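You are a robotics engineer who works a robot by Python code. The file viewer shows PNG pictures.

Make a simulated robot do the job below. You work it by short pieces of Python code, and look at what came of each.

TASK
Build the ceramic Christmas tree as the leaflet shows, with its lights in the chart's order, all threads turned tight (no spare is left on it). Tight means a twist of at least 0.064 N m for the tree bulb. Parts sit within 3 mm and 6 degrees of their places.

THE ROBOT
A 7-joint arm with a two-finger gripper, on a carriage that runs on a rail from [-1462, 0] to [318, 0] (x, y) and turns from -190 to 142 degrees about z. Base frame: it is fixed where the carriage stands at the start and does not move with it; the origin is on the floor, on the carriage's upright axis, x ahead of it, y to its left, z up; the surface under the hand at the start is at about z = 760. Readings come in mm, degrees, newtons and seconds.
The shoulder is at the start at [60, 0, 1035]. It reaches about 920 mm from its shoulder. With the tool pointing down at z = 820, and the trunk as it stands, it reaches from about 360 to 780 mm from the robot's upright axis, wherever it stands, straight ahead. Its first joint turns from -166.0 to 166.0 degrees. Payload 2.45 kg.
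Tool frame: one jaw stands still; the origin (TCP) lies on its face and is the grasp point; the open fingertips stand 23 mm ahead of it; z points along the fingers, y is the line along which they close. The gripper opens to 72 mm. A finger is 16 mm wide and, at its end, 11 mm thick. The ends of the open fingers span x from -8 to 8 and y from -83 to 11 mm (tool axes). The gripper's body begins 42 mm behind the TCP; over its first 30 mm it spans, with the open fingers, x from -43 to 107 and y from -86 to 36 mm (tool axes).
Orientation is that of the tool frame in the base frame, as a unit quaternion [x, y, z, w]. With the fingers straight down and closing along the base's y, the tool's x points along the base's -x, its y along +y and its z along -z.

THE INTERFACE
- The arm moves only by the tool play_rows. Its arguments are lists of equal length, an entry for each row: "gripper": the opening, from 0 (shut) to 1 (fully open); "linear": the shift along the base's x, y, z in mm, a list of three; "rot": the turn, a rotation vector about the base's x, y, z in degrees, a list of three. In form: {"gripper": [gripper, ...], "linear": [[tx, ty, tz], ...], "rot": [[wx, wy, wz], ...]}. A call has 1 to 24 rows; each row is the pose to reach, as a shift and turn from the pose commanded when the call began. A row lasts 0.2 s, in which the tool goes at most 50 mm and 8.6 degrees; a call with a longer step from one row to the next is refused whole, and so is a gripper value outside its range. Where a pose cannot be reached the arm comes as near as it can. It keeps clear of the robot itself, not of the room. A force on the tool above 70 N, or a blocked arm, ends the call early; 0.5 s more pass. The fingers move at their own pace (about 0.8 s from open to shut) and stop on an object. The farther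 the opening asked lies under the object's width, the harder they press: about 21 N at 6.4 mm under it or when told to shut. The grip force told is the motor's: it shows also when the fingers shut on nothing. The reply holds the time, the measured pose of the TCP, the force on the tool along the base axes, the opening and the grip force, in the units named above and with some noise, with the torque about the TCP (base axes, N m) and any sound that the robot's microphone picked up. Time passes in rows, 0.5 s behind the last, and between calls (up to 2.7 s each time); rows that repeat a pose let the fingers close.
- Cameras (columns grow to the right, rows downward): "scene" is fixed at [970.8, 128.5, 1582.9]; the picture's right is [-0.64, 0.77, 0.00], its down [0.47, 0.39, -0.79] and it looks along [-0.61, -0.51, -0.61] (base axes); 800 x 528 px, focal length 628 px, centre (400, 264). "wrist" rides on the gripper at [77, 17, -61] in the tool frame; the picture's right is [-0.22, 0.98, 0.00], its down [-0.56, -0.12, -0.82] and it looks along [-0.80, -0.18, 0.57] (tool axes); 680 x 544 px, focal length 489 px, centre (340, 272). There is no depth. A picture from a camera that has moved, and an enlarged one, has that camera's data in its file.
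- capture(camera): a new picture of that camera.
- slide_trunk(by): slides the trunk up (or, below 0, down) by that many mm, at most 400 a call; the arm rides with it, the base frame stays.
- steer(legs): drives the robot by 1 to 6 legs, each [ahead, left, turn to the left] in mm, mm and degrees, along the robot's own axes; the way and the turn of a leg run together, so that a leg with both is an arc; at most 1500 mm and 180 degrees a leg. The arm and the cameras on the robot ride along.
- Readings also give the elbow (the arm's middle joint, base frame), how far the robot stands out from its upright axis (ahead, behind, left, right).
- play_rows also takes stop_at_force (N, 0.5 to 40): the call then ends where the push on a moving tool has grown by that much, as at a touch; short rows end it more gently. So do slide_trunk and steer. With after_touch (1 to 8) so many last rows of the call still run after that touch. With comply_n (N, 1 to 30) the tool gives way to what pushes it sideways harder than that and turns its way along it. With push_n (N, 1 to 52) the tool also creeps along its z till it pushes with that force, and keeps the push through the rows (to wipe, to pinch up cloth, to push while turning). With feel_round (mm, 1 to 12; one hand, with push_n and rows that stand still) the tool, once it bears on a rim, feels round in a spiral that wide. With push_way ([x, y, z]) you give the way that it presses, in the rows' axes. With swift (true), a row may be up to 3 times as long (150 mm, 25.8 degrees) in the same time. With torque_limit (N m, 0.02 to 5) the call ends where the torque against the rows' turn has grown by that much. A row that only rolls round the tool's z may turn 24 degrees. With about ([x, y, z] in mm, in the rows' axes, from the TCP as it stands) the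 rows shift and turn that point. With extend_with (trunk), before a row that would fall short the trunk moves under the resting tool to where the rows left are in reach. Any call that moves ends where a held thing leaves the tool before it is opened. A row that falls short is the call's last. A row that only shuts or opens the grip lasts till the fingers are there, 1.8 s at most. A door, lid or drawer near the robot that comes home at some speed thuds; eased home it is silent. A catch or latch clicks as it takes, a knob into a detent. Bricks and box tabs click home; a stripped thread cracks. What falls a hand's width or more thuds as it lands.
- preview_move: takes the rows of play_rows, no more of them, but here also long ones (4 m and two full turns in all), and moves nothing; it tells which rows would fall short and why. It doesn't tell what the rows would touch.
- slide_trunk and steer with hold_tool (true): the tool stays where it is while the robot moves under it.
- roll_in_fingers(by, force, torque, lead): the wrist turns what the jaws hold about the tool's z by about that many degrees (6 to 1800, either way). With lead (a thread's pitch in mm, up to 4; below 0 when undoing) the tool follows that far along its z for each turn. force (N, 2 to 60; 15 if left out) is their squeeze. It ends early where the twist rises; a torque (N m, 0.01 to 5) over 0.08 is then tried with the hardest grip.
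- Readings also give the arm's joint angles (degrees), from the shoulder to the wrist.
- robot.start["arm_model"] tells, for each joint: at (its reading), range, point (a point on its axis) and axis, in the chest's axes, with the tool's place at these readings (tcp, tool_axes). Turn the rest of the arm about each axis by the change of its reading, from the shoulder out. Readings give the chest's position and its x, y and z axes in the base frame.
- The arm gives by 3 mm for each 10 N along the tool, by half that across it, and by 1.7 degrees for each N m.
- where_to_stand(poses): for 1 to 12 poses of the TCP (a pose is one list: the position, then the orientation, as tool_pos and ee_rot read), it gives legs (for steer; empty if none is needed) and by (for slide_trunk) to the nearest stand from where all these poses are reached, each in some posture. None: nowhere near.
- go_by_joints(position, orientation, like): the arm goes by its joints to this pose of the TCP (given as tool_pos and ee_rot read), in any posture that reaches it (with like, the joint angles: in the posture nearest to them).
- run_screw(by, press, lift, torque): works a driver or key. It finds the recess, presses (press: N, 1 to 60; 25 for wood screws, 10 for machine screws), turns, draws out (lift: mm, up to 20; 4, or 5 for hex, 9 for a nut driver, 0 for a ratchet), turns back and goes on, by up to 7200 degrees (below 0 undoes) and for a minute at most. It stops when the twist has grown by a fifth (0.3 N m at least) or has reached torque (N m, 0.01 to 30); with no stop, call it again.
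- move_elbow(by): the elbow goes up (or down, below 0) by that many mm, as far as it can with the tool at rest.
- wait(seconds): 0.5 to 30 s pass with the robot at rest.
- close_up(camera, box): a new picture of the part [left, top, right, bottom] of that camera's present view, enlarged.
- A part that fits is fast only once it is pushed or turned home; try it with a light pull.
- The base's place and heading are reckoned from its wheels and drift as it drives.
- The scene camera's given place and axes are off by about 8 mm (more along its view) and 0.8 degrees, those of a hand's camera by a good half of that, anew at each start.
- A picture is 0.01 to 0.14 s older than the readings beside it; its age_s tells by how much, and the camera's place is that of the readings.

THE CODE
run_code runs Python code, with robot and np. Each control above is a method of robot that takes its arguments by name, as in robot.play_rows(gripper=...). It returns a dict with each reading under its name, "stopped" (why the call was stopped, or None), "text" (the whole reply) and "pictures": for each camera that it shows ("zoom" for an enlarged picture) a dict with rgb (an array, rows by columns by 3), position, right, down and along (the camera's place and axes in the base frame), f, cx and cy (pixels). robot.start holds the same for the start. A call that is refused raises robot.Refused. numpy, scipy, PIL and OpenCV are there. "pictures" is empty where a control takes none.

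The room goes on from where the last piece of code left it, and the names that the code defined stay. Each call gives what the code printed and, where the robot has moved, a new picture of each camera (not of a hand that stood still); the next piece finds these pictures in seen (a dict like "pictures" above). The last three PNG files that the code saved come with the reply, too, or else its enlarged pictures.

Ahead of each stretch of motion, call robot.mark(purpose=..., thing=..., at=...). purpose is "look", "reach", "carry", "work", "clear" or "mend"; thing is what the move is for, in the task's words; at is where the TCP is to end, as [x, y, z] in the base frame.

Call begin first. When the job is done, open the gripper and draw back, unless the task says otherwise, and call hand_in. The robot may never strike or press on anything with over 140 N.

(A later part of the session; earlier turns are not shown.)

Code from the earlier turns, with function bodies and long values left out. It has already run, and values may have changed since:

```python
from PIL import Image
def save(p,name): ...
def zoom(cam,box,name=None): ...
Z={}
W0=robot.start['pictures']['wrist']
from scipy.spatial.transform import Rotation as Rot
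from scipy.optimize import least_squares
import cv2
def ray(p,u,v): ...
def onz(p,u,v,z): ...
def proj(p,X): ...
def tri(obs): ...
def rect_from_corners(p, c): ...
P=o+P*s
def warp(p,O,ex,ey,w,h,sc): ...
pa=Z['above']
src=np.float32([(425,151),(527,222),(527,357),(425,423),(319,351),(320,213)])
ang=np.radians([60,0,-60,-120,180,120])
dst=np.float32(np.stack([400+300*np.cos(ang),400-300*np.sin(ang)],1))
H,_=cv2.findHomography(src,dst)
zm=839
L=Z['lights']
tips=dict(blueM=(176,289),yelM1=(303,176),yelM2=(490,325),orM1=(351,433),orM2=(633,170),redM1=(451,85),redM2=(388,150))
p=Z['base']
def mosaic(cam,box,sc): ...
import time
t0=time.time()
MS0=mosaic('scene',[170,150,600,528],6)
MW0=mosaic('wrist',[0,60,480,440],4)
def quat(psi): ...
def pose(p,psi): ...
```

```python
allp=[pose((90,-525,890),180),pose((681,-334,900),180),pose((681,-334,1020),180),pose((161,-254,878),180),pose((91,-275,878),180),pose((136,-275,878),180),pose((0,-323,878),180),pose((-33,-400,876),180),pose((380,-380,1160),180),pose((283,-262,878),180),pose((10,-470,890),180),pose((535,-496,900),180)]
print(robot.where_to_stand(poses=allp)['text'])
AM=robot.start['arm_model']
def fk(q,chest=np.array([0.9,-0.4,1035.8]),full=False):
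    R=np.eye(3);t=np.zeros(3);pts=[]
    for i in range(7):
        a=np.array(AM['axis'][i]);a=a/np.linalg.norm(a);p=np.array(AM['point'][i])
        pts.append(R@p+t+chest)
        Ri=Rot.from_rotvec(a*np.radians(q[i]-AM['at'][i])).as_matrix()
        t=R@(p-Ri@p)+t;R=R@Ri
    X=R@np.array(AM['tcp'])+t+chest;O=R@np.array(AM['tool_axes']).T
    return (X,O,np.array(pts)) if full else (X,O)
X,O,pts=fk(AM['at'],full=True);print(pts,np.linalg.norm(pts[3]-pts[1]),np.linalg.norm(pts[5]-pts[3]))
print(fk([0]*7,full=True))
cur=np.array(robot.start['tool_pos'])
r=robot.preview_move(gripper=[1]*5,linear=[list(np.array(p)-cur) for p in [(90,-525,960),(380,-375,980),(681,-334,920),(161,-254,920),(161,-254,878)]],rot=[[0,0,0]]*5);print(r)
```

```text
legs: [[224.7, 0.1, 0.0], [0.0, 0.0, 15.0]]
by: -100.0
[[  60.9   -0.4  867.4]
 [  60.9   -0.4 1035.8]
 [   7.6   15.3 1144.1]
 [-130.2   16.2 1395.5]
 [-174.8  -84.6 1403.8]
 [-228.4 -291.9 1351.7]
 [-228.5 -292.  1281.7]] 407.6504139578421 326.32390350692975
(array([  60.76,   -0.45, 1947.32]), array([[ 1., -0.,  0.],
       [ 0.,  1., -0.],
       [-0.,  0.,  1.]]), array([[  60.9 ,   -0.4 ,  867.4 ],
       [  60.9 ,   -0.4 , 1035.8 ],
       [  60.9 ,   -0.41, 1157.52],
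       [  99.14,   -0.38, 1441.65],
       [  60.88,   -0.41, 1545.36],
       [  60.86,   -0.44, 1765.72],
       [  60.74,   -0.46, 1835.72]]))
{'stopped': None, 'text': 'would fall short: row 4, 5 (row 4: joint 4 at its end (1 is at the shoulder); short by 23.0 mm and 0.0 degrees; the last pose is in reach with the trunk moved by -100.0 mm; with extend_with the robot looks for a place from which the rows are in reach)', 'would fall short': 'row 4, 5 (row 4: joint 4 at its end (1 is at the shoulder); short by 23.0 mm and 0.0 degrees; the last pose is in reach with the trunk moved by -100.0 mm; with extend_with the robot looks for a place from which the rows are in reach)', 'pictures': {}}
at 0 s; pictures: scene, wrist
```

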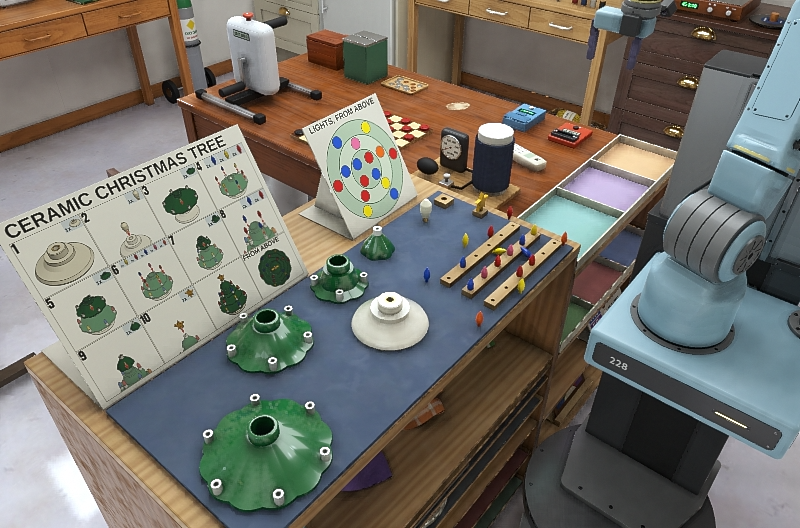

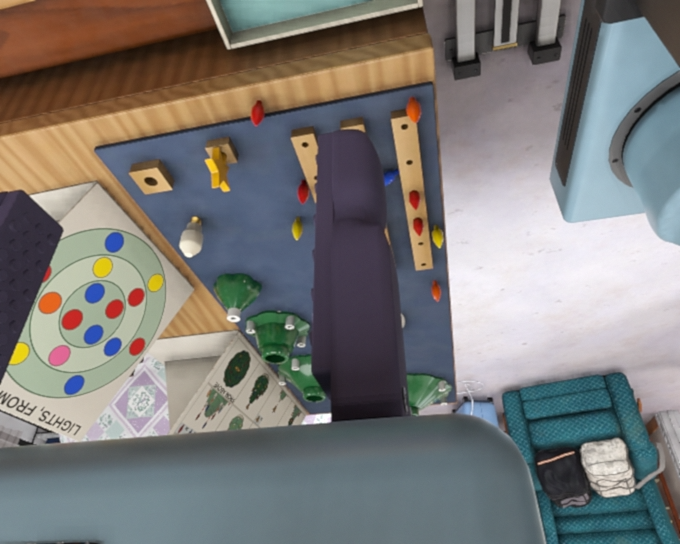

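```python
robot.mark(purpose='reach',thing='tree bulb',at=[20,-292,1050])
r=robot.steer(legs=[[250,0,0]]); print(r['text'])
r=robot.slide_trunk(by=-120); print(r['text']); last=r
```

```text
time_s: 1.7
tool_pos: [31.8, -291.2, 1169.9]
ee_rot: [-0.002, 1.0, 0.0, 0.0]
wrist_force: [0.3, 0.9, 1.1]
moment: [0.05, 0.05, -0.01]
width: 72.0
grasp_force: 0.0
joint angles: [16.4, -27.1, -94.6, 103.1, -54.9, 91.0, -131.4]
elbow: [127.5, 16.2, 1395.9]
trunk travel left (down, up): [-518.0, 72.0]
robot x, y, heading: [259.3, -1.3, 0.2]
stands out: [270.0, 1931.0, 219.0, 378.0]
chest position: [260.0, -0.6, 1034.2]
chest axes: [[1.0, 0.0031, -0.0012], [-0.0031, 1.0, 0.0], [0.0012, 0.0, 1.0]]
time_s: 3.1
tool_pos: [31.8, -291.7, 1099.2]
ee_rot: [-0.001, 1.0, 0.0, 0.001]
wrist_force: [0.3, -0.2, 0.3]
moment: [0.0, 0.02, 0.0]
width: 72.0
grasp_force: 0.0
joint angles: [16.5, -27.1, -94.7, 103.2, -54.8, 90.8, -131.4]
elbow: [127.7, 16.3, 1329.9]
out of reach, approached as far as the arm can: row 1 (row 1: the arm would meet the robot's body; short by 49.0 mm and 0.0 degrees)
trunk travel left (down, up): [-448.0, 142.0]
robot x, y, heading: [259.7, -1.3, 0.2]
stands out: [269.0, 1931.0, 218.0, 377.0]
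chest position: [259.0, 0.6, 965.8]
chest axes: [[1.0, 0.0031, 0.0001], [-0.0031, 1.0, 0.0], [-0.0001, 0.0, 1.0]]
at 3 s; pictures: scene, wrist
```

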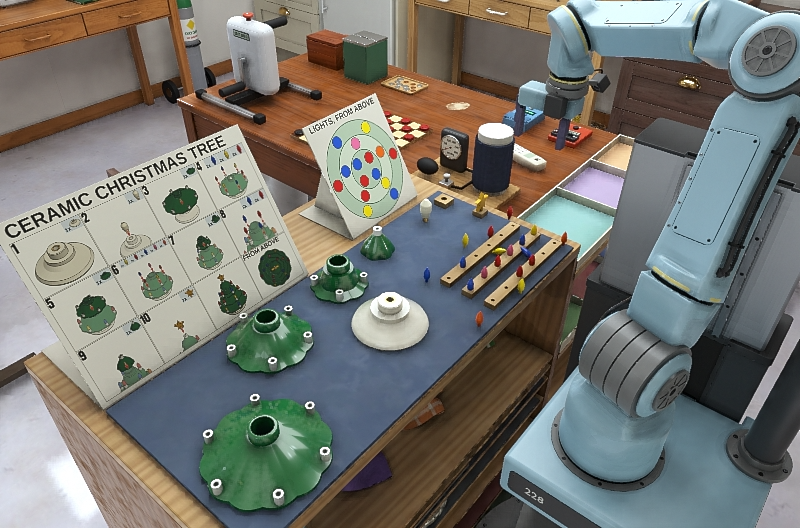

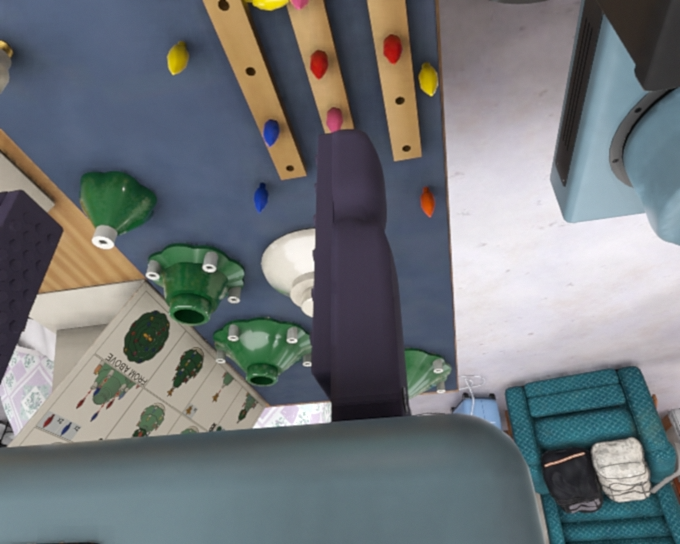

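```python
MW1=mosaic('wrist',[0,0,480,420],3); R1=last
G1=zoom('scene',[500,70,632,157],'b.png')
from scipy.ndimage import map_coordinates,gaussian_filter
def basis(n):
    n=np.array(n,float);n/=np.linalg.norm(n);a=np.array([1.,0,0]) if abs(n[0])<0.9 else np.array([0,1.,0])
    e1=a-n*(a@n);e1/=np.linalg.norm(e1);return e1,np.cross(n,e1)
def ortho(p,C,half,res,n=(0,0,1)):
    e1,e2=basis(n);g=np.arange(-half,half+1e-6,res);a,b=np.meshgrid(g,g)
    q=proj(p,np.array(C)+a[...,None]*e1+b[...,None]*e2).astype(np.float32)
    return cv2.remap(p['rgb'],q[...,0]-0.5,q[...,1]-0.5,cv2.INTER_CUBIC),g
def circ(p,C,rad,pol,search=4,n=(0,0,1),res=0.1,rtol=0.12,chan=None,arc=None):
    # pol=+1: brighter outside, -1: brighter inside, 0: any colour edge
    half=rad*(1+rtol)+search+1.5
    im,g=ortho(p,C,half,res,n); f=im.astype(np.float32)
    sg=0.2/res
    if pol!=0: f=(f.mean(2) if chan is None else f@np.array(chan,np.float32))[...,None]
    f=gaussian_filter(f,(sg,sg,0)); gy,gx=np.gradient(f,axis=(0,1))
    th=np.linspace(0,2*np.pi,72,endpoint=False) if arc is None else np.radians(np.linspace(arc[0],arc[1],60))
    cs,sn=np.cos(th),np.sin(th)
    def samp(x,y,c_,s_):
        i=np.clip(np.round((y-g[0])/res).astype(int),0,len(g)-1);j=np.clip(np.round((x-g[0])/res).astype(int),0,len(g)-1)
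        d=gx[i,j]*c_[...,None]+gy[i,j]*s_[...,None]
        return d[...,0]*pol if pol!=0 else np.linalg.norm(d,axis=-1)
    s=np.arange(-search,search+1e-6,0.2);A,B=np.meshgrid(s,s);best=None
    for rr in np.arange(rad*(1-rtol),rad*(1+rtol)+1e-6,0.15):
        v=samp(A[...,None]+rr*cs,B[...,None]+rr*sn,cs,sn);sc=(np.sign(v)*np.sqrt(abs(v))).mean(-1);k=np.unravel_index(sc.argmax(),sc.shape)
        if best is None or sc[k]>best[0]:best=(sc[k],A[k],B[k],rr)
    _,a,b,rr=best
    for it in range(2):
        dr=np.arange(-0.45,0.451,0.05);RR=rr+dr[:,None]
        v=samp(a+RR*cs,b+RR*sn,cs,sn);v=np.clip(v,0,None);w=np.clip(v-0.6*v.max(0),0,None)+1e-9
        re=(RR*w).sum(0)/w.sum(0);wt=np.sqrt(np.minimum(v.max(0)/(np.median(v.max(0))+1e-9),1));x=a+re*cs;y=b+re*sn
        ft=least_squares(lambda q:wt*(np.hypot(x-q[0],y-q[1])-q[2]),[a,b,rr],loss='soft_l1',f_scale=0.06);a,b,rr=ft.x
    e1,e2=basis(n);X=np.array(C)+a*e1+b*e2
    vis=im.copy();cv2.circle(vis,(int((a-g[0])/res*16),int((b-g[0])/res*16)),int(rr/res*16),(0,255,255),1,cv2.LINE_AA,4)
    return dict(X=X,r=rr,uv=proj(p,X),score=best[0],rms=float(np.sqrt(np.mean(ft.fun**2))),vis=vis)
def sheet(items,name,sz=160,nc=8):
    nr=(len(items)+nc-1)//nc;out=np.zeros((nr*sz,min(nc,len(items))*sz,3),np.uint8)
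    for i,(t,im) in enumerate(items):
        q=cv2.resize(im,(sz,sz),interpolation=cv2.INTER_AREA if im.shape[0]>sz else cv2.INTER_CUBIC);cv2.putText(q,t,(2,12),0,0.42,(255,255,0),1,cv2.LINE_AA)
        out[i//nc*sz:(i//nc+1)*sz,i%nc*sz:(i%nc+1)*sz]=q
    Image.fromarray(out).save(name)
F={}
for k,(y,ids) in {1:(-379,[1,2,3,4,6]),3:(-281.6,[1,2,5,6])}.items():
    for i in ids: F[f'r{k}h{i}']=dict(X=np.array([1.3+45*(i-1),y,852.5]),r=3.4,pol=1,n=(0,0,1))
F['blk']=dict(X=np.array([10.1,-549.9,853.5]),r=6.3,pol=1,n=(0,0,1))
F['bulbtop']=dict(X=np.array([90.2,-538.7,894.1]),r=4.0,pol=-1,n=(0,0,1))
F['cone']=dict(X=np.array([234.8,-545.3,896]),r=8.6,pol=-1,n=(0,0,1))
for nm,c,R_,angs in [('t1',(680.9,-355.4),83.9,range(0,360,60)),('t2',(535.4,-517.4),64.65,range(54,400,72)),('t3',(354.7,-532.4),45.3,range(45,360,90))]:
    for a in angs: F[f'{nm}s{a%360}']=dict(X=np.array([c[0]+R_*np.cos(np.radians(a)),c[1]+R_*np.sin(np.radians(a)),857]),r=6.7,pol=-1,n=(0,0,1))
F['basehole']=dict(X=onz(Z['base'],401,128,898),r=6.5,pol=1,n=(0,0,1))
O0=P[0];ex_=(P[1]-P[0])/np.linalg.norm(P[1]-P[0]);ey_=(P[3]-P[0])/np.linalg.norm(P[3]-P[0]);nch=np.cross(ex_,ey_)
for i,(u,v) in enumerate([(261,216),(610,216),(787,522),(615,832),(264,832),(88,523),(437,292),(654,451),(573,710),(305,710),(221,451)]):
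    F[f'ch{i}']=dict(X=O0+ex_*u/4+ey_*v/4,r=12.2,pol=0,n=nch)
def inview(p,X,m=15):
    if (np.array(X)-p['position'])@p['along']<30: return False
    u,v=proj(p,X);return m<u<p['rgb'].shape[1]-m and m<v<p['rgb'].shape[0]-m
def detect(p,names=None,search=4,out='a.png'):
    res={};it=[]
    for k in (names or F):
        f=F[k]
        if not inview(p,f['X']):continue
        d=circ(p,f['X'],f['r'],f['pol'],search,f['n']);res[k]=d;it.append((f"{k} {d['r']:.2f} {d['rms']:.2f}",d['vis']))
    if out and it: sheet(it,out)
    return res
D0=detect(MS0,search=3)
```

```text
at 3 s; pictures: b.png, a.png
```

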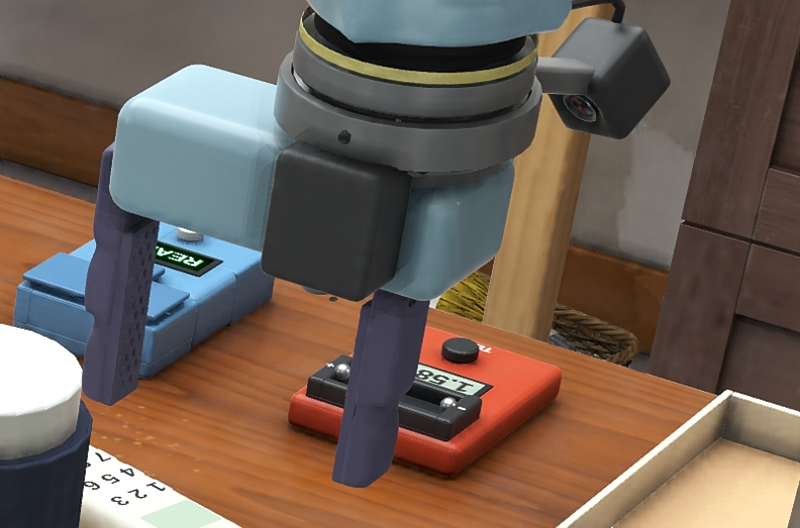

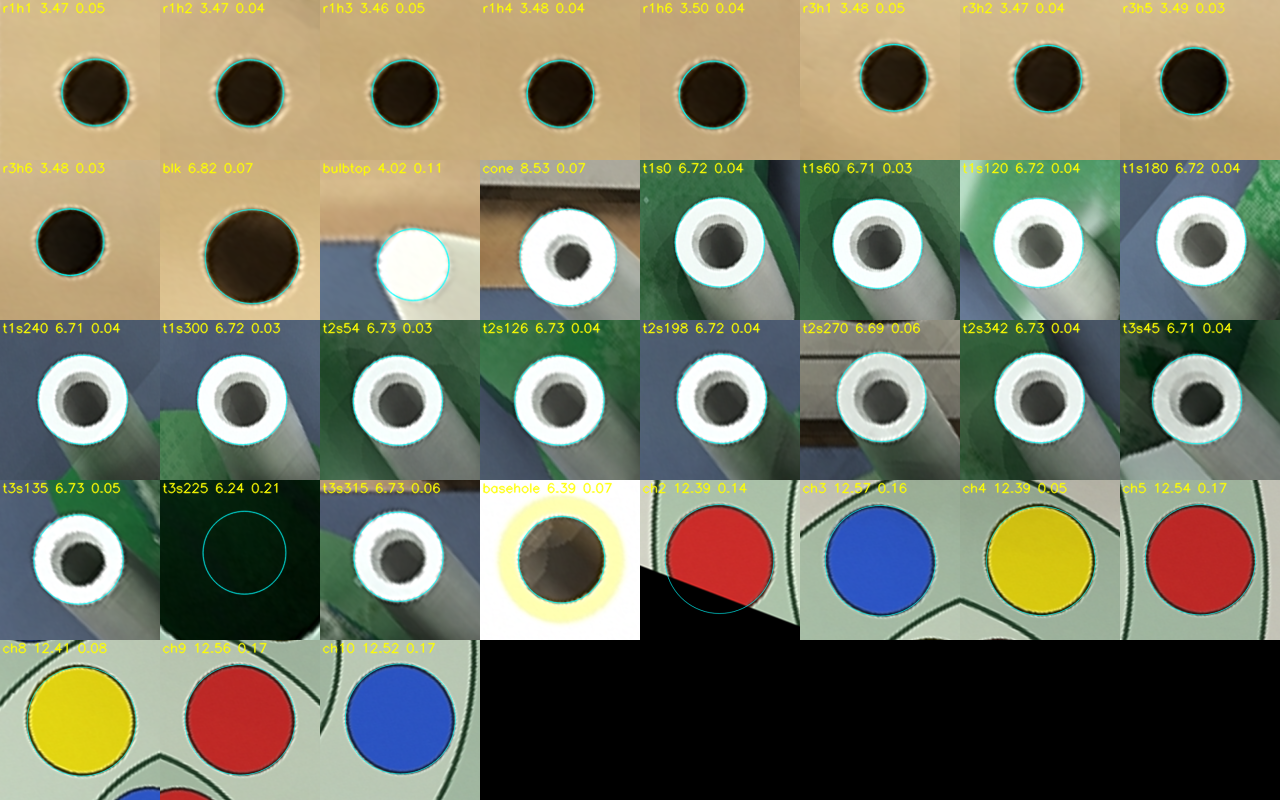

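```python
DW0=detect(MW0,search=6,out='a.png'); DW1=detect(MW1,search=6,out='b.png')
DC=detect(Z['chart'],[f'ch{i}' for i in range(11)],out=None)
```

```text
at 3 s; pictures: a.png, b.png
```

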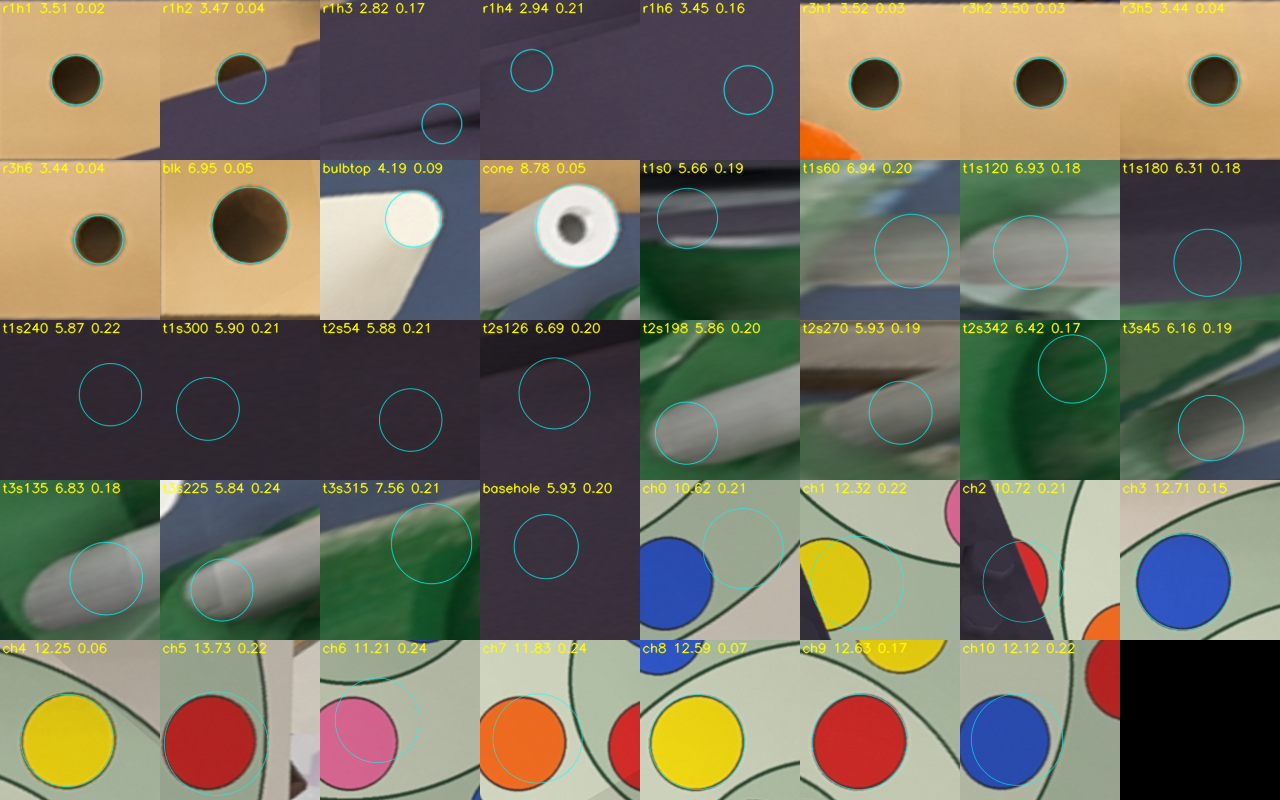

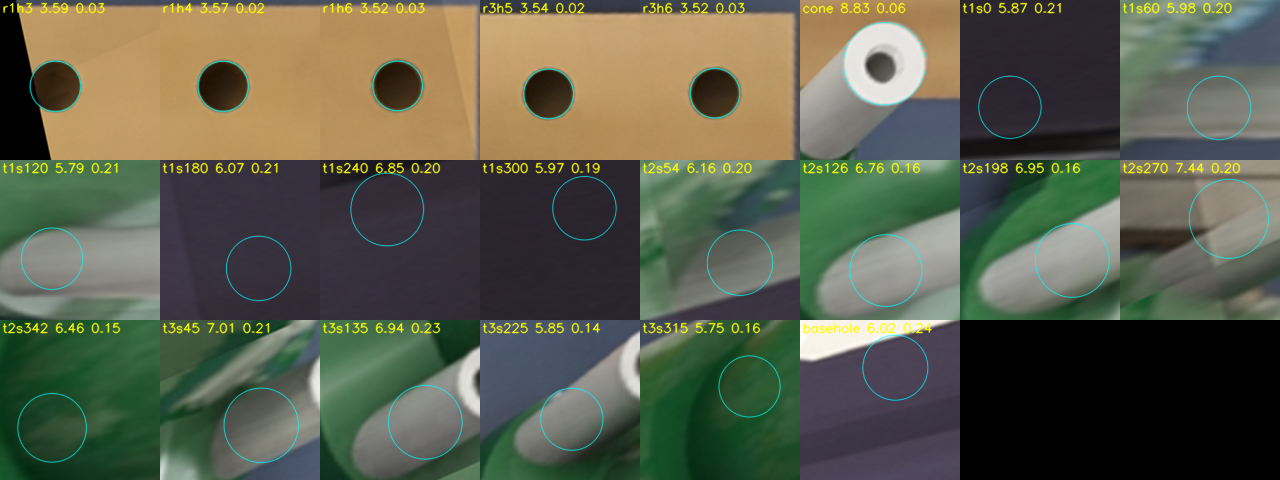

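```python
man={'t3s135':(1159,1066),'t3s45':(1206,1140),'t2s198':(1181,1233),'t2s270':(1129,1294),'t1s120':(1767,1319),'t1s60':(1775,1377)}
for k,uv in man.items(): print(k,tri([(MS0,*D0[k]['uv']),(MW0,*uv)]))
# nominal hand-eye
def Rof(p): 
    M=np.stack([p['right'],p['down'],p['along']],1);U,_,V=np.linalg.svd(M);return U@V
Rt0=Rot.from_quat(robot.start['ee_rot']).as_matrix()
print(Rt0.T@(W0['position']-np.array(robot.start['tool_pos'])),'\n',np.round(Rt0.T@Rof(W0),4).tolist())
Rt1=Rot.from_quat(R1['ee_rot']).as_matrix()
print(Rt1.T@(MW1['position']-np.array(R1['tool_pos'])),'\n',np.round(Rt1.T@Rof(MW1),4).tolist(), R1['ee_rot'],R1['tool_pos'],MW1['position'],seen['wrist']['position'])
```

```text
t3s135 (array([ 328.76, -495.77,  865.  ]), [1.8, 1.8])
t3s45 (array([ 392.45, -495.41,  865.65]), [1.92, 1.92])
t2s198 (array([ 479.24, -532.45,  865.62]), [2.16, 2.16])
t2s270 (array([ 540.2 , -576.83,  866.18]), [2.49, 2.49])
t1s120 (array([ 642.71, -279.5 ,  865.88]), [2.03, 2.03])
t1s60 (array([ 725.58, -279.48,  866.08]), [2.24, 2.24])
[ 75.78  17.4  -60.95] 
 [[-0.219, -0.5608, -0.7985], [0.9757, -0.1257, -0.1793], [0.0002, -0.8184, 0.5747]]
[ 77.34  17.55 -62.25] 
 [[-0.218, -0.5627, -0.7974], [0.976, -0.1239, -0.1793], [0.0021, -0.8173, 0.5761]] [-0.001, 1.0, 0.0, 0.001] [31.8, -291.7, 1099.2] [ -45.7 -274.3 1161.3] [ -45.7 -274.3 1161.3]
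at 3 s; pictures: none, as the robot has not moved
```

```python
TA=np.array(AM['tool_axes']).T; U,_,V=np.linalg.svd(TA); TA=U@V
HE_R=TA.T@Rof(W0); HE_t=TA.T@(W0['position']-(np.array(AM['tcp'])+[0,0,1035])); print(HE_t,HE_R)
def toolpose(p):
    R=Rof(p)@HE_R.T; return np.array(p['position'])-R@HE_t,R
print(toolpose(MW1)[0],Rot.from_matrix(toolpose(MW1)[1]).as_quat().round(4).tolist())
CAL=dict(s=np.zeros(6),w=np.zeros(6))
def setcam(p,pos,R):
    q=dict(p);q.update(position=pos,right=R[:,0],down=R[:,1],along=R[:,2]);return q
def cal(p,cam=None,C=None,dv=None):
    C=C or CAL; cam=cam or ('scene' if p['position'][2]>1570 and p['position'][0]>960 else 'wrist')
    if cam=='scene':
        return setcam(p,p['position']+C['s'][:3],Rot.from_rotvec(np.radians(C['s'][3:])).as_matrix()@Rof(p))
    t,R=toolpose(p)
    if dv is not None: t=t+dv[:3];R=Rot.from_rotvec(np.radians(dv[3:])).as_matrix()@R
    return setcam(p,t+R@(HE_t+C['w'][:3]),R@Rot.from_rotvec(np.radians(C['w'][3:])).as_matrix()@HE_R)
def meta(p): return {k:v for k,v in p.items() if k!='rgb'}
for k in F:
    if k[0]=='t' and k in D0 and k!='t3s225': F[k]['X']=onz(MS0,*D0[k]['uv'],865.5)
F['t3s225']['X']=F['t3s135']['X']+F['t3s315']['X']-F['t3s45']['X']
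for k,uv in dict(ch3=(457,729),ch4=(622,891),ch5=(549,1146),ch0=(297,1299),ch6=(238,1182),ch7=(200,971),ch8=(410,829),ch9=(544,948),ch10=(451,1147)).items():
    F[k]['X']=tri([(Z['chart'],*DC[k]['uv']),(MW0,*uv)])[0]
DW0=detect(MW0,search=5,out='a.png'); DW1=detect(MW1,search=7,out='b.png')
```

```text
[ 76.61  16.47 -61.1 ] [[-0.22 -0.56 -0.8 ]
 [ 0.98 -0.13 -0.18]
 [-0.   -0.82  0.57]]
[  30.82 -290.66 1100.06] [-0.0014, 1.0, -0.0009, -0.0011]
at 3 s; pictures: a.png, b.png
```

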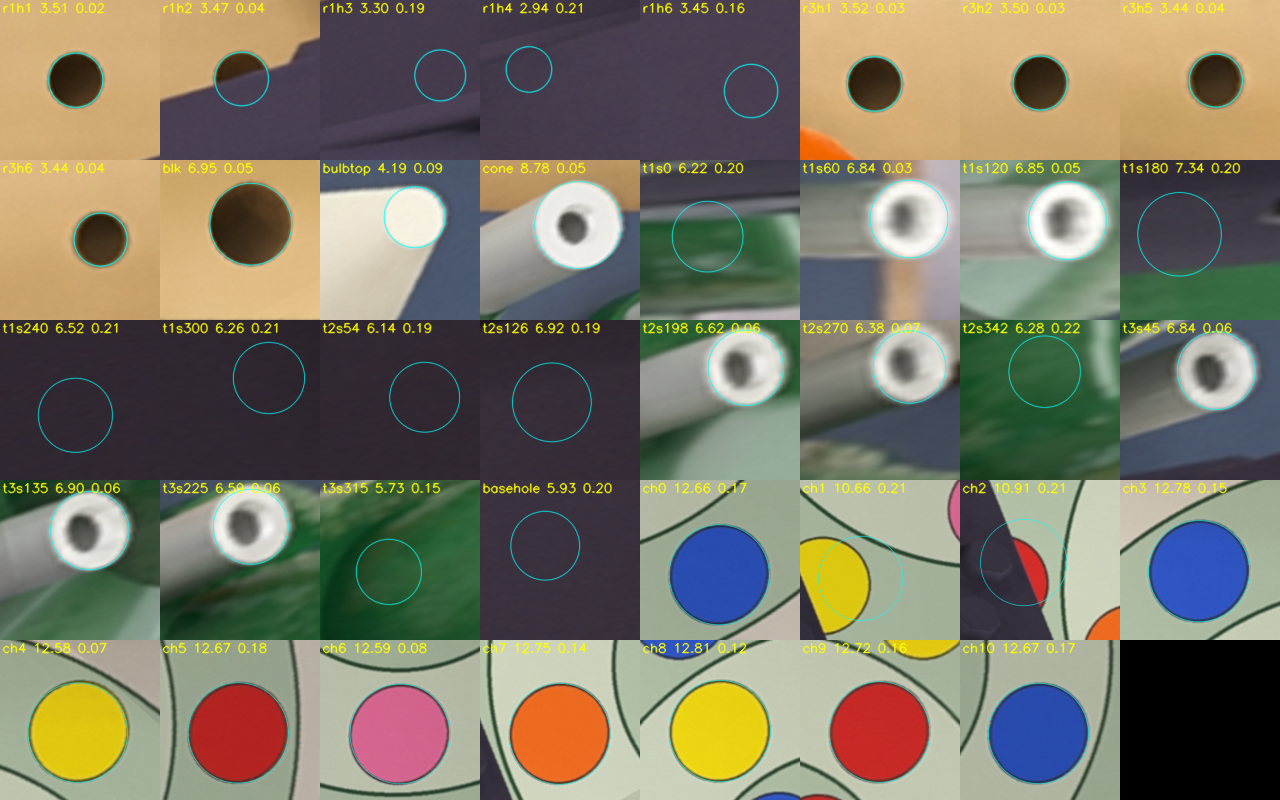

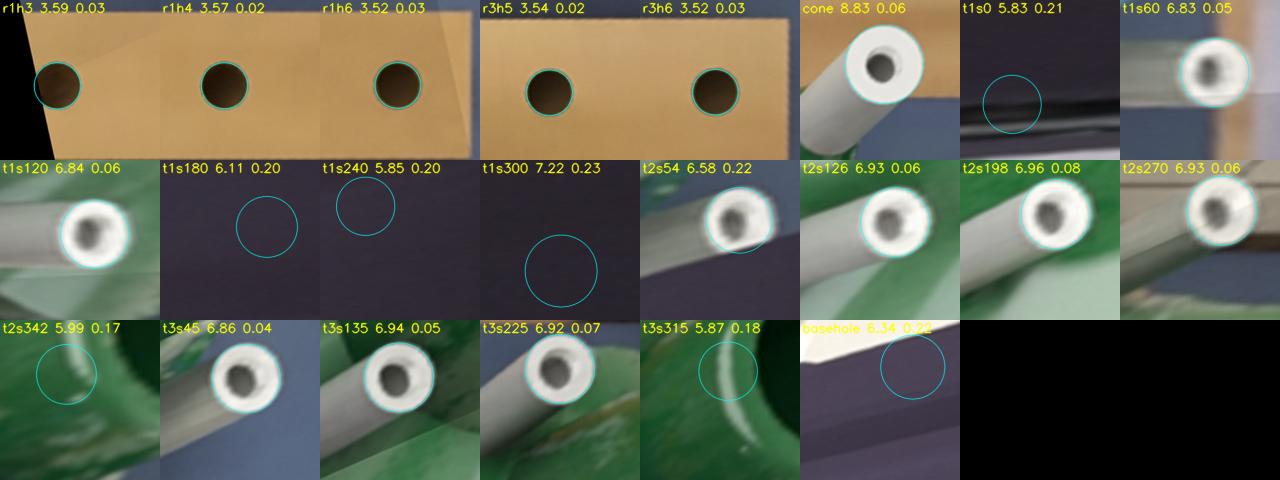

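```python
def draw(p,pts,lines=(),col=(0,255,0),im=None):
    im=p['rgb'].copy() if im is None else im
    for X in pts:
        u,v=proj(p,X);cv2.drawMarker(im,(int(round(u-.5)),int(round(v-.5))),col,cv2.MARKER_CROSS,9,1)
    for A,B in lines:
        a=proj(p,A)-.5;b=proj(p,B)-.5;cv2.line(im,tuple((a*16).astype(int).tolist()),tuple((b*16).astype(int).tolist()),col,1,cv2.LINE_AA,4)
    return im
def fingerlines(t,R,w):
    L_=[]
    for y0,y1 in((0,11),(-w,-w-11)):
        c=[(8,y0,23),(-8,y0,23),(-8,y1,23),(8,y1,23)]
        for i in range(4): L_.append((t+R@np.array(c[i]),t+R@np.array(c[(i+1)%4])))
        for x in(8,-8):L_.append((t+R@np.array((x,y0,23)),t+R@np.array((x,y0,-23))))
    return L_
t1_,R1_=toolpose(MW1)
G2=zoom('scene',[505,110,595,170])
Image.fromarray(draw(G2,[],fingerlines(t1_,R1_,72))).save('a.png')
t0_,R0_=toolpose(MW0)
Image.fromarray(draw(MW0,[],fingerlines(t0_,R0_,72))[200:1500,:1700]).save('b.png')
```

```text
at 3 s; pictures: a.png, b.png
```

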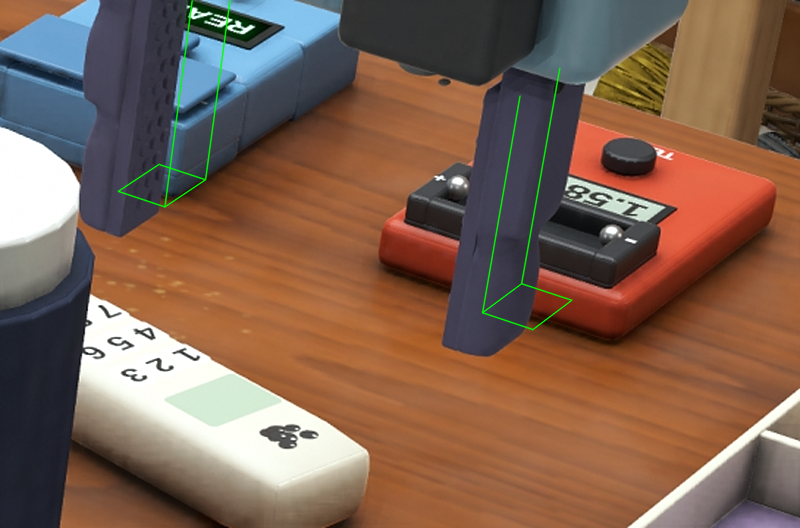

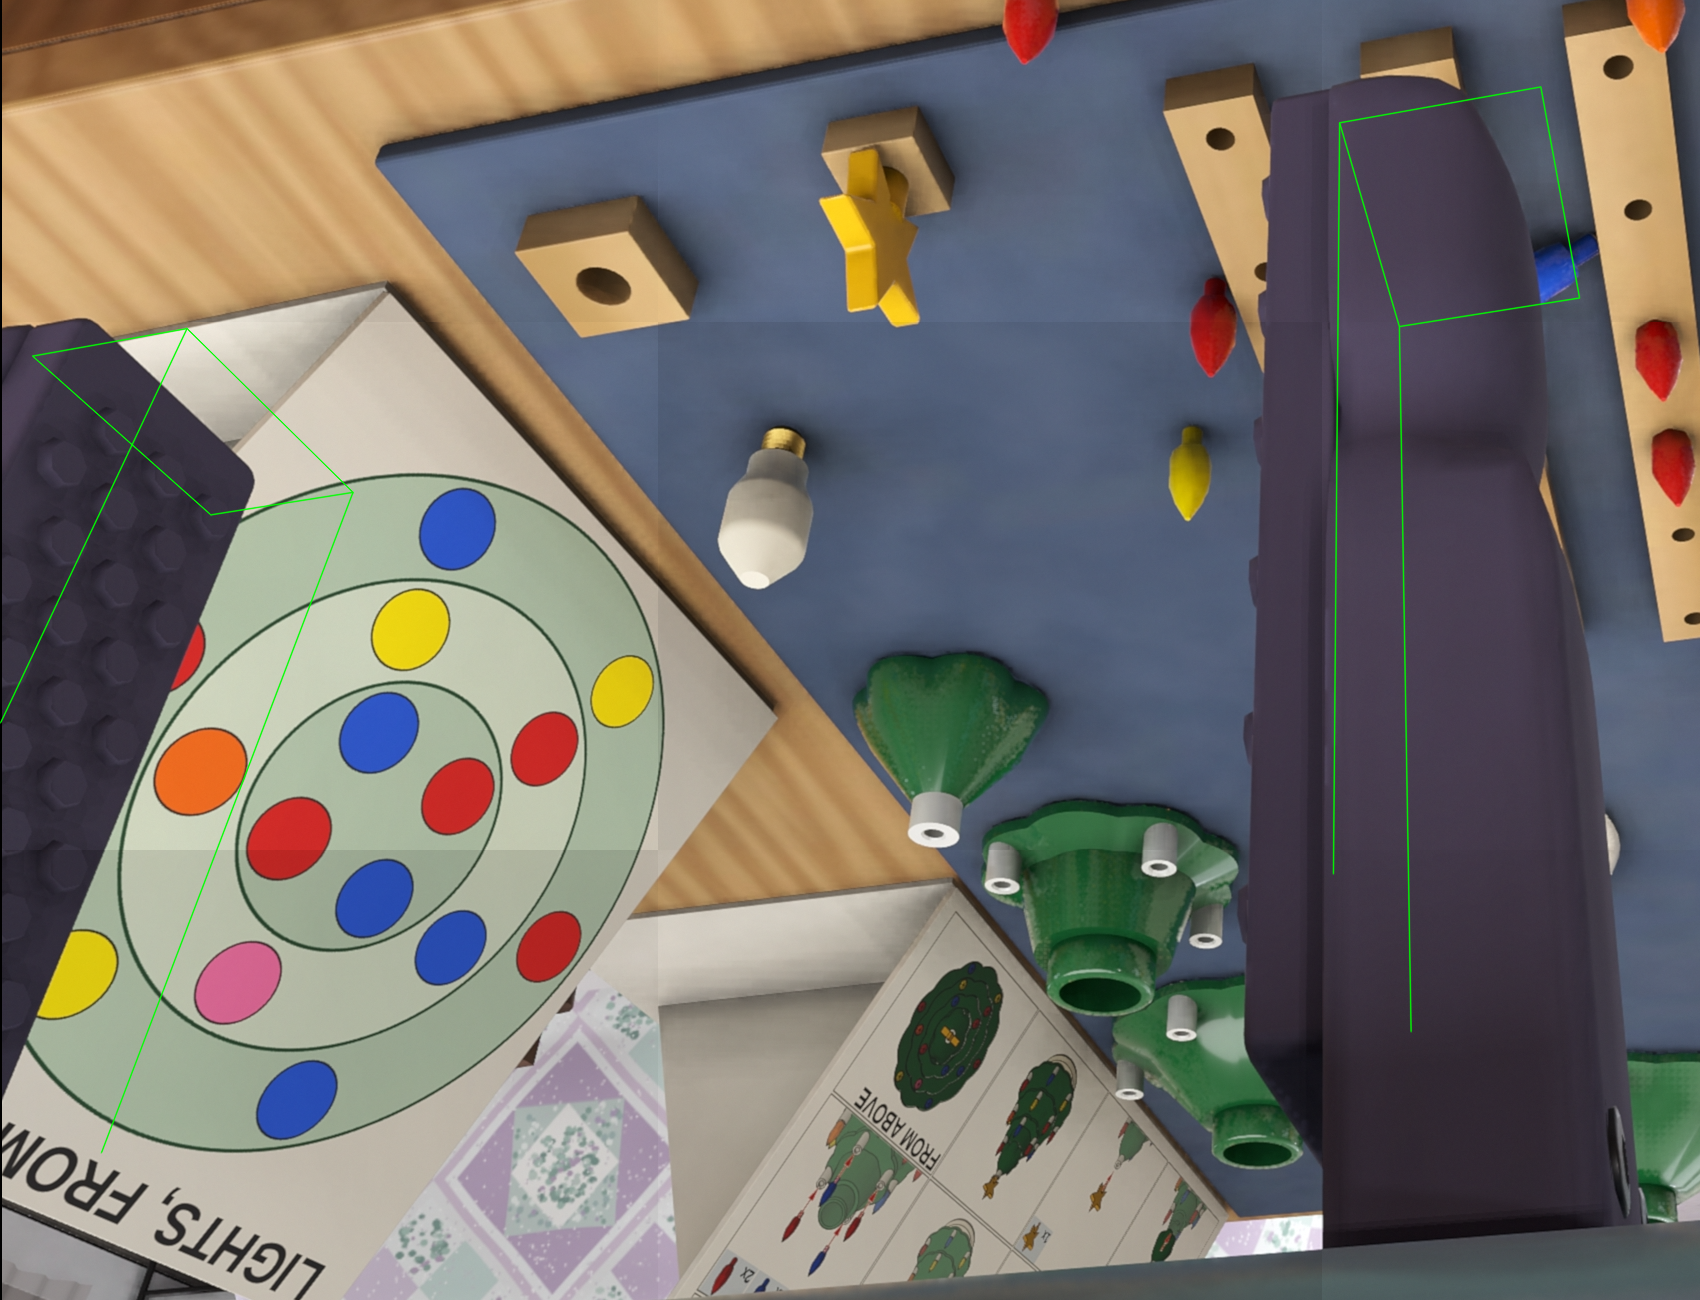

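```python
VIEWS={}  # name: dict(p=meta, cam, sig)
OBS=[]    # (view, feature, uv, sigma_px_native)
TOBS=[]   # (view, toolview or None, tool point, uv, sigma_mm)
def addview(n,p,cam,sig=(0.3,0.06)): VIEWS[n]=dict(p=meta(p),cam=cam,sig=sig)
def addobs(n,D,keys,sig=0.12):
    for k in keys: OBS.append((n,k,np.array(D[k]['uv']),sig))
addview('S0',MS0,'scene');addview('SC',Z['chart'],'scene');addview('W0',MW0,'wrist',(2.5,0.25));addview('W1',MW1,'wrist');addview('G2',G2,'scene')
addobs('S0',D0,[k for k in D0 if k[:2]!='ch' and k not in('t3s225',)])
chs=['ch0','ch3','ch4','ch5','ch6','ch7','ch8','ch9','ch10']
addobs('SC',DC,chs,0.15)
addobs('W0',DW0,['r1h1','r3h1','r3h2','r3h5','r3h6','blk','bulbtop','cone','t1s60','t1s120','t2s198','t2s270','t3s45','t3s135','t3s225']+chs,0.15)
addobs('W1',DW1,['r1h3','r1h4','r1h6','r3h5','r3h6','cone','t1s60','t1s120','t2s126','t2s198','t2s270','t3s45','t3s135','t3s225'],0.15)
TOBS+=[('W0','W0',(8,0.25,23),(1272,299),0.4),('W0','W0',(8,-72.25,23),(88,515),0.5),('W0','W0',(-8,-72.25,23),(258,672),0.5)]
TOBS+=[('G2','W1',(-8,0.25,23),(442,347),0.5),('G2','W1',(-8,-72.25,23),(121,237),0.5),('G2','W1',(8,-72.25,23),(160,210),0.5)]
GROUPS=[[k for k in F if k[0]=='r'],[k for k in F if k[0]=='t']]
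def BA(verbose=True):
    keys=sorted({o[1] for o in OBS});wv=[n for n in VIEWS if VIEWS[n]['cam']=='wrist']
    ki={k:i for i,k in enumerate(keys)}
    x0=np.concatenate([CAL['s'],CAL['w'],np.zeros(6*len(wv)),np.concatenate([F[k]['X'] for k in keys])])
    def unpack(x):
        C=dict(s=x[:6],w=x[6:12]);dv={n:x[12+6*i:18+6*i] for i,n in enumerate(wv)};return C,dv,x[12+6*len(wv):].reshape(-1,3)
    byv={n:[o for o in OBS if o[0]==n] for n in VIEWS}
    def res(x,det=False):
        C,dv,X=unpack(x);out=[C['s'][:3]/7,C['s'][3:]/0.7,C['w'][:3]/3.5,C['w'][3:]/0.45];cams={};info={}
        for n,v in VIEWS.items():
            cams[n]=cal(v['p'],v['cam'],C,dv.get(n))
            if n in dv: out+=[dv[n][:3]/v['sig'][0],dv[n][3:]/v['sig'][1]]
            if byv[n]:
                k=v['p']['f']/(627.9 if v['cam']=='scene' else 488.6)
                e=(proj(cams[n],X[[ki[o[1]] for o in byv[n]]])-np.array([o[2] for o in byv[n]]))/k
                info[n]=e;out.append((e/np.array([o[3] for o in byv[n]])[:,None]).ravel())
        te=[]
        for n,tv,pt,uv,s in TOBS:
            t,R=toolpose(VIEWS[tv]['p']);t=t+dv[tv][:3];R=Rot.from_rotvec(np.radians(dv[tv][3:])).as_matrix()@R
            Y=t+R@np.array(pt);c=cams[n];e=(proj(c,Y)-uv)*((Y-c['position'])@c['along'])/c['f'];te.append(e);out.append(e/s)
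        for g in GROUPS:
            z=X[[ki[k] for k in g if k in ki],2];out.append((z-z.mean())/0.08)
        out.append(((X-X0)/30).ravel())
        return (info,te) if det else np.concatenate(out)
    X0=unpack(x0)[2].copy()
    f=least_squares(res,x0,loss='soft_l1',f_scale=2.0,x_scale='jac');C,dv,X=unpack(f.x);CAL.update(C)
    for k in keys:F[k]['X']=X[ki[k]].copy()
    for n in wv:VIEWS[n]['dv']=dv[n]
    sd=np.sqrt(np.diag(np.linalg.inv(f.jac.T@f.jac)))
    if verbose:
        print('cost',f.cost,len(f.fun)-len(f.x));print('scene',C['s'],sd[:6]);print('wrist',C['w'],sd[6:12])
        info,te=res(f.x,True)
        for n in info: print(n,'rms px',np.sqrt((info[n]**2).mean()).round(3),dv.get(n,''))
        print('tool pts',np.array(te).round(2).tolist())
    return {k:sd[12+6*len(wv):].reshape(-1,3)[ki[k]] for k in keys}
sd=BA()
for k in sd: print(k,F[k]['X'],sd[k])
```

```text
cost 10.982603026191988 184
scene [ 0.87  0.38  1.51  0.18  0.43 -0.24] [3.99 3.86 2.35 0.06 0.07 0.21]
wrist [-2.77  2.51  0.94 -0.38 -0.24 -0.24] [0.46 0.46 0.52 0.08 0.07 0.21]
S0 rms px 0.013 
SC rms px 0.052 
W0 rms px 0.04 [ 0.92  0.77  0.19 -0.09  0.11  0.01]
W1 rms px 0.025 [-0.   -0.05 -0.03  0.01 -0.01 -0.  ]
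tool pts [[-0.17, -0.16], [-0.14, -0.14], [0.45, 0.6], [-0.46, -0.32], [0.19, 0.15], [0.49, 0.17]]
basehole [ 372.02 -382.95  901.17] [17.38 14.83 19.78]
blk [   8.6  -537.93  863.1 ] [0.89 0.9  0.97]
bulbtop [  87.18 -527.86  902.07] [0.89 0.88 0.84]
ch0 [ 167.9  -695.13 1007.02] [1.5  1.51 0.64]
ch10 [ 177.51 -665.5   956.2 ] [1.42 1.43 0.74]
ch3 [  77.7  -621.44  874.96] [1.17 1.2  0.96]
ch4 [ 165.58 -619.09  875.07] [1.27 1.27 0.96]
ch5 [ 210.73 -655.74  940.99] [1.45 1.45 0.78]
ch6 [ 123.62 -686.72  990.46] [1.42 1.44 0.66]
ch7 [  68.61 -668.66  956.22] [1.32 1.35 0.73]
ch8 [  88.69 -636.29  900.92] [1.23 1.25 0.88]
ch9 [ 155.7  -634.19  900.93] [1.3  1.3  0.88]
cone [ 231.54 -534.47  903.01] [1.15 1.13 0.83]
r1h1 [  -1.61 -369.85  861.25] [0.52 0.48 0.92]
r1h2 [  43.18 -369.74  861.25] [0.64 0.54 0.92]
r1h3 [  88.02 -369.68  861.25] [0.52 0.5  0.92]
r1h4 [ 132.75 -369.57  861.25] [0.62 0.59 0.92]
r1h6 [ 222.27 -369.38  861.25] [0.88 0.83 0.92]
r3h1 [  -1.77 -274.36  861.24] [0.54 0.51 0.92]
r3h2 [  42.99 -274.27  861.25] [0.54 0.5  0.92]
r3h5 [ 177.32 -274.01  861.25] [0.76 0.72 0.92]
r3h6 [ 222.08 -273.92  861.24] [0.9  0.85 0.92]
t1s0 [ 762.24 -342.41  872.22] [2.79 2.69 0.95]
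t1s120 [ 638.34 -271.21  872.23] [2.35 2.25 0.95]
t1s180 [ 597.2  -342.73  872.22] [2.2  2.1  0.95]
t1s240 [ 638.59 -414.11  872.22] [2.36 2.28 0.95]
t1s300 [ 721.11 -413.94  872.22] [2.66 2.57 0.95]
t1s60 [ 720.86 -271.03  872.22] [2.65 2.54 0.95]
t2s126 [ 498.3  -450.58  872.22] [1.88 1.8  0.95]
t2s198 [ 475.32 -521.74  872.23] [1.88 1.81 0.95]
t2s270 [ 535.93 -565.42  872.22] [2.14 2.07 0.95]
t2s342 [ 596.37 -521.49  872.22] [2.29 2.24 0.95]
t2s54 [ 573.13 -450.4   872.22] [2.15 2.08 0.95]
t3s135 [ 325.11 -485.74  872.22] [1.33 1.28 0.94]
t3s225 [ 325.16 -548.85  872.23] [1.45 1.41 0.95]
t3s315 [ 388.52 -548.81  872.22] [1.66 1.62 0.95]
t3s45 [ 388.4  -485.58  872.22] [1.54 1.48 0.94]
at 3 s; pictures: none, as the robot has not moved
```

```python
ST=dict(g=1.0,cmd=None,R=None)
def now():
    p=robot.capture(camera='wrist')['pictures']['wrist']; t,R=toolpose(p); return t,Rot.from_matrix(R),p
def resync(R=None):
    t,Rm,p=now(); ST['cmd']=t.copy(); ST['R']=Rm; return t,Rm
def polyline(pts,blend):
    pts=[np.array(p,float) for p in pts];out=[pts[0]]
    for i in range(1,len(pts)-1):
        a,b,c=pts[i-1],pts[i],pts[i+1];la,lc=np.linalg.norm(b-a),np.linalg.norm(c-b)
        bl=blend[i-1] if np.ndim(blend) else blend
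        da=min(bl,la*(0.9 if i==1 else 0.5));dc=min(bl,lc*(0.9 if i==len(pts)-2 else 0.5))
        A=b+(a-b)/max(la,1e-9)*da;C=b+(c-b)/max(lc,1e-9)*dc
        for s in np.linspace(0,1,15):out.append((1-s)**2*A+2*s*(1-s)*b+s*s*C)
    out.append(pts[-1]);return np.array(out)
def plan(wps,R=None,g=None,v=42,blend=40,rwin=(0.0,1.0),gwin=(0.0,0.8),acc=14,v0=None,v1=None):
    p0=ST['cmd'];R0=ST['R'];R=R0 if R is None else R;g0=ST['g'];g=g0 if g is None else g
    P_=polyline([p0]+list(wps),blend);s=np.r_[0,np.cumsum(np.linalg.norm(np.diff(P_,axis=0),axis=1))];Ls=max(s[-1],1e-6)
    rv=(R*R0.inv()).as_rotvec();ang=np.degrees(np.linalg.norm(rv))
    def sm(u,w): x=np.clip((u-w[0])/(w[1]-w[0]),0,1);return 0.5*x+0.5*x*x*(3-2*x)
    for n in range(1,200):
        i=np.arange(n);vel=np.minimum.reduce([np.full(n,float(v)),(v0 or acc*0.6)+acc*i,(v1 or acc*0.4)+acc*(n-1-i)])
        if vel.sum()<Ls: continue
        u=np.cumsum(vel)/vel.sum()
        if np.diff(np.r_[0,sm(u,rwin)]).max()*ang<=8.2:break
    pos=np.stack([np.interp(u*Ls,s,P_[:,k]) for k in range(3)],1)
    return [(pos[k],Rot.from_rotvec(rv*sm(u[k],rwin))*R0,float(g0+(g-g0)*sm(u[k],gwin))) for k in range(n)]
def rowsof(seq):
    return dict(gripper=[float(np.clip(q[2],0,1)) for q in seq],linear=[(q[0]-ST['cmd']).round(3).tolist() for q in seq],rot=[np.degrees((q[1]*ST['R'].inv()).as_rotvec()).round(3).tolist() for q in seq])
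def brief(r):
    keep=[l for l in r['text'].split('\n') if not l.startswith(('elbow','trunk travel','robot x','stands out','chest','ee_rot'))]
    print(' | '.join(keep))
def play(seq,quiet=False,**kw):
    global last
    while seq:
        n=len(seq) if len(seq)<=24 else (len(seq)+1)//2 if len(seq)<=48 else 24
        part,seq=seq[:n],seq[n:]
        r=robot.play_rows(**rowsof(part),**kw);last=r
        ST['cmd'],ST['R'],ST['g']=part[-1][0].copy(),part[-1][1],part[-1][2]
        if not quiet or r['stopped']: brief(r)
        if r['stopped'] or 'out of reach' in r['text']:
            resync();print('!! stopped',r['stopped']);return r
    return r
def check(seq):
    idx=np.unique(np.linspace(0,len(seq)-1,min(24,len(seq))).round().astype(int));print('preview',len(seq),robot.preview_move(**rowsof([seq[i] for i in idx]))['text'])
def err():
    t,R,p=now();print('at',t,'pos err',t-ST['cmd'],'rot err',np.degrees((R*ST['R'].inv()).as_rotvec()));return t,R,p
resync()
seq=plan([(70,-490,1010),(87,-513,952)],R=quat(180),g=42/72);check(seq)
robot.mark(purpose='reach',thing='tree bulb',at=[87,-513,952])
r=play(seq);print(r['pictures'].keys(),r['chest position']);err();
```

```text
preview 10 would fall short: row 7, 8, 9, 10 (row 7: the arm would meet the robot's body; short by 16.0 mm and 0.0 degrees; another posture of the arm reaches the last pose; with extend_with the robot looks for a place from which the rows are in reach)
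time_s: 5.3 | tool_pos: [66.4, -473.6, 1010.5] | wrist_force: [0.1, -0.1, 0.5] | moment: [0.02, 0.01, 0.01] | width: 41.5 | grasp_force: 0.0 | joint angles: [-39.5, -32.7, -145.2, 87.3, -42.0, 78.3, -123.9] | out of reach, approached as far as the arm can: row 7 (row 7: the arm would meet the robot's body; short by 18.0 mm and 0.0 degrees) | joints allow a turn about the tool's z of: [290.0, 0.0]
!! stopped None
dict_keys([]) [259.1, 1.2, 965.3]
at [  67.74 -472.48 1009.11] pos err [0. 0. 0.] rot err [0. 0. 0.]
at 5 s; pictures: scene, wrist
```

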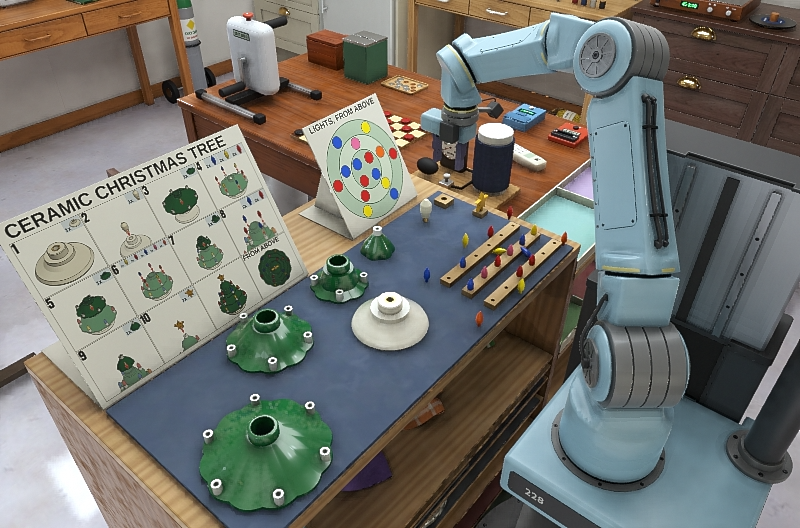

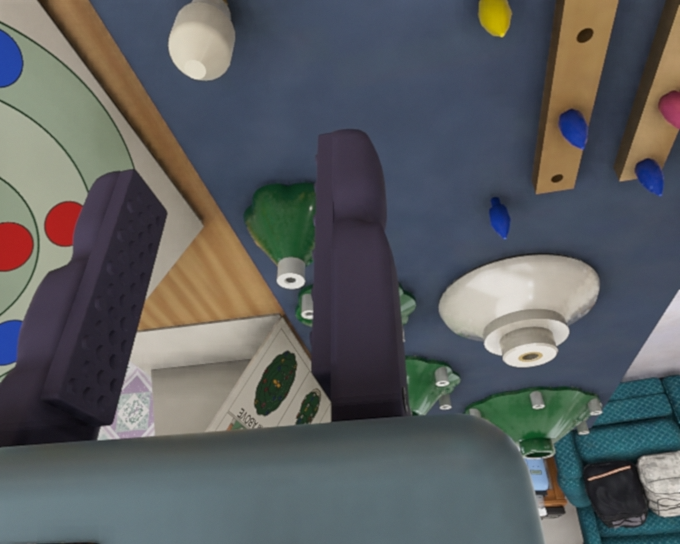

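```python
MW2=mosaic('wrist',[0,0,680,470],3)
G3=zoom('scene',[400,115,520,194]); 
F['basehole']['X']=tri([(cal(MS0),*D0['basehole']['uv']),(cal(MW2),530*3,356*3)])[0];print(F['basehole']['X'])
DW2=detect(cal(MW2),search=3,out='a.png')
t2_,R2_=toolpose(MW2)
Image.fromarray(draw(cal(G3),[],fingerlines(t2_,R2_,42))).save('b.png')
CH=np.array([259.6,0.3,965.3])
def ik(p,R,q0,chest=None,w=0.02,qref=None):
    chest=CH if chest is None else chest;qref=np.array(q0 if qref is None else qref,float)
    lo,hi=np.array(AM['range']).T
    def f(q):
        X,O=fk(q,chest);return np.r_[X-p,np.degrees((Rot.from_matrix(O)*R.inv()).as_rotvec())*3,w*(q-qref)*[0.2,0.2,1,0.2,0.2,0.2,0.2]]
    s=least_squares(f,np.clip(q0,lo+1,hi-1),bounds=(lo,hi));return s.x,np.linalg.norm(s.fun[:6])
qa=np.array(last['joint angles']);print(fk(qa,CH)[0])
qb,e=ik(np.array([87,-505,1000]),quat(180),[115,30,0,80,0,70,-115]);print(qb,e)
for u in np.linspace(0,1,11):
    X,O=fk(qa+(qb-qa)*u,CH);print(round(u,1),X,O[:,2],O[:,0])
```

```text
[ 373.96 -380.97  903.38]
[  66.44 -474.2  1010.52]
[ 114.65   32.09   -0.1    83.84  -21.13   75.54 -135.95] 0.00021757532917068308
0.0 [  66.44 -474.2  1010.52] [-0.  0. -1.] [-1.  0.  0.]
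0.1 [  51.24 -450.33 1096.85] [-0.01 -0.18 -0.98] [-1.    0.04  0.  ]
0.2 [  53.76 -422.33 1175.99] [-0.07 -0.32 -0.95] [-1.    0.07  0.05]
0.3 [  74.38 -400.93 1237.39] [-0.15 -0.4  -0.9 ] [-0.99  0.08  0.13]
0.4 [ 106.05 -395.24 1273.11] [-0.24 -0.43 -0.87] [-0.97  0.09  0.23]
0.5 [ 137.16 -408.32 1278.98] [-0.31 -0.41 -0.86] [-0.95  0.07  0.31]
0.6 [ 156.53 -435.68 1255.16] [-0.35 -0.34 -0.87] [-0.93  0.04  0.36]
0.7 [ 158.04 -467.47 1206.11] [-0.35 -0.25 -0.9 ] [-0.93  0.    0.36]
0.8 [ 142.58 -493.09 1140.  ] [-0.29 -0.15 -0.95] [-0.95 -0.03  0.3 ]
0.9 [ 116.42 -505.82 1067.44] [-0.17 -0.05 -0.98] [-0.98 -0.03  0.17]
1.0 [  87. -505. 1000.] [-0. -0. -1.] [-1.  0.  0.]
at 5 s; pictures: a.png, b.png
```

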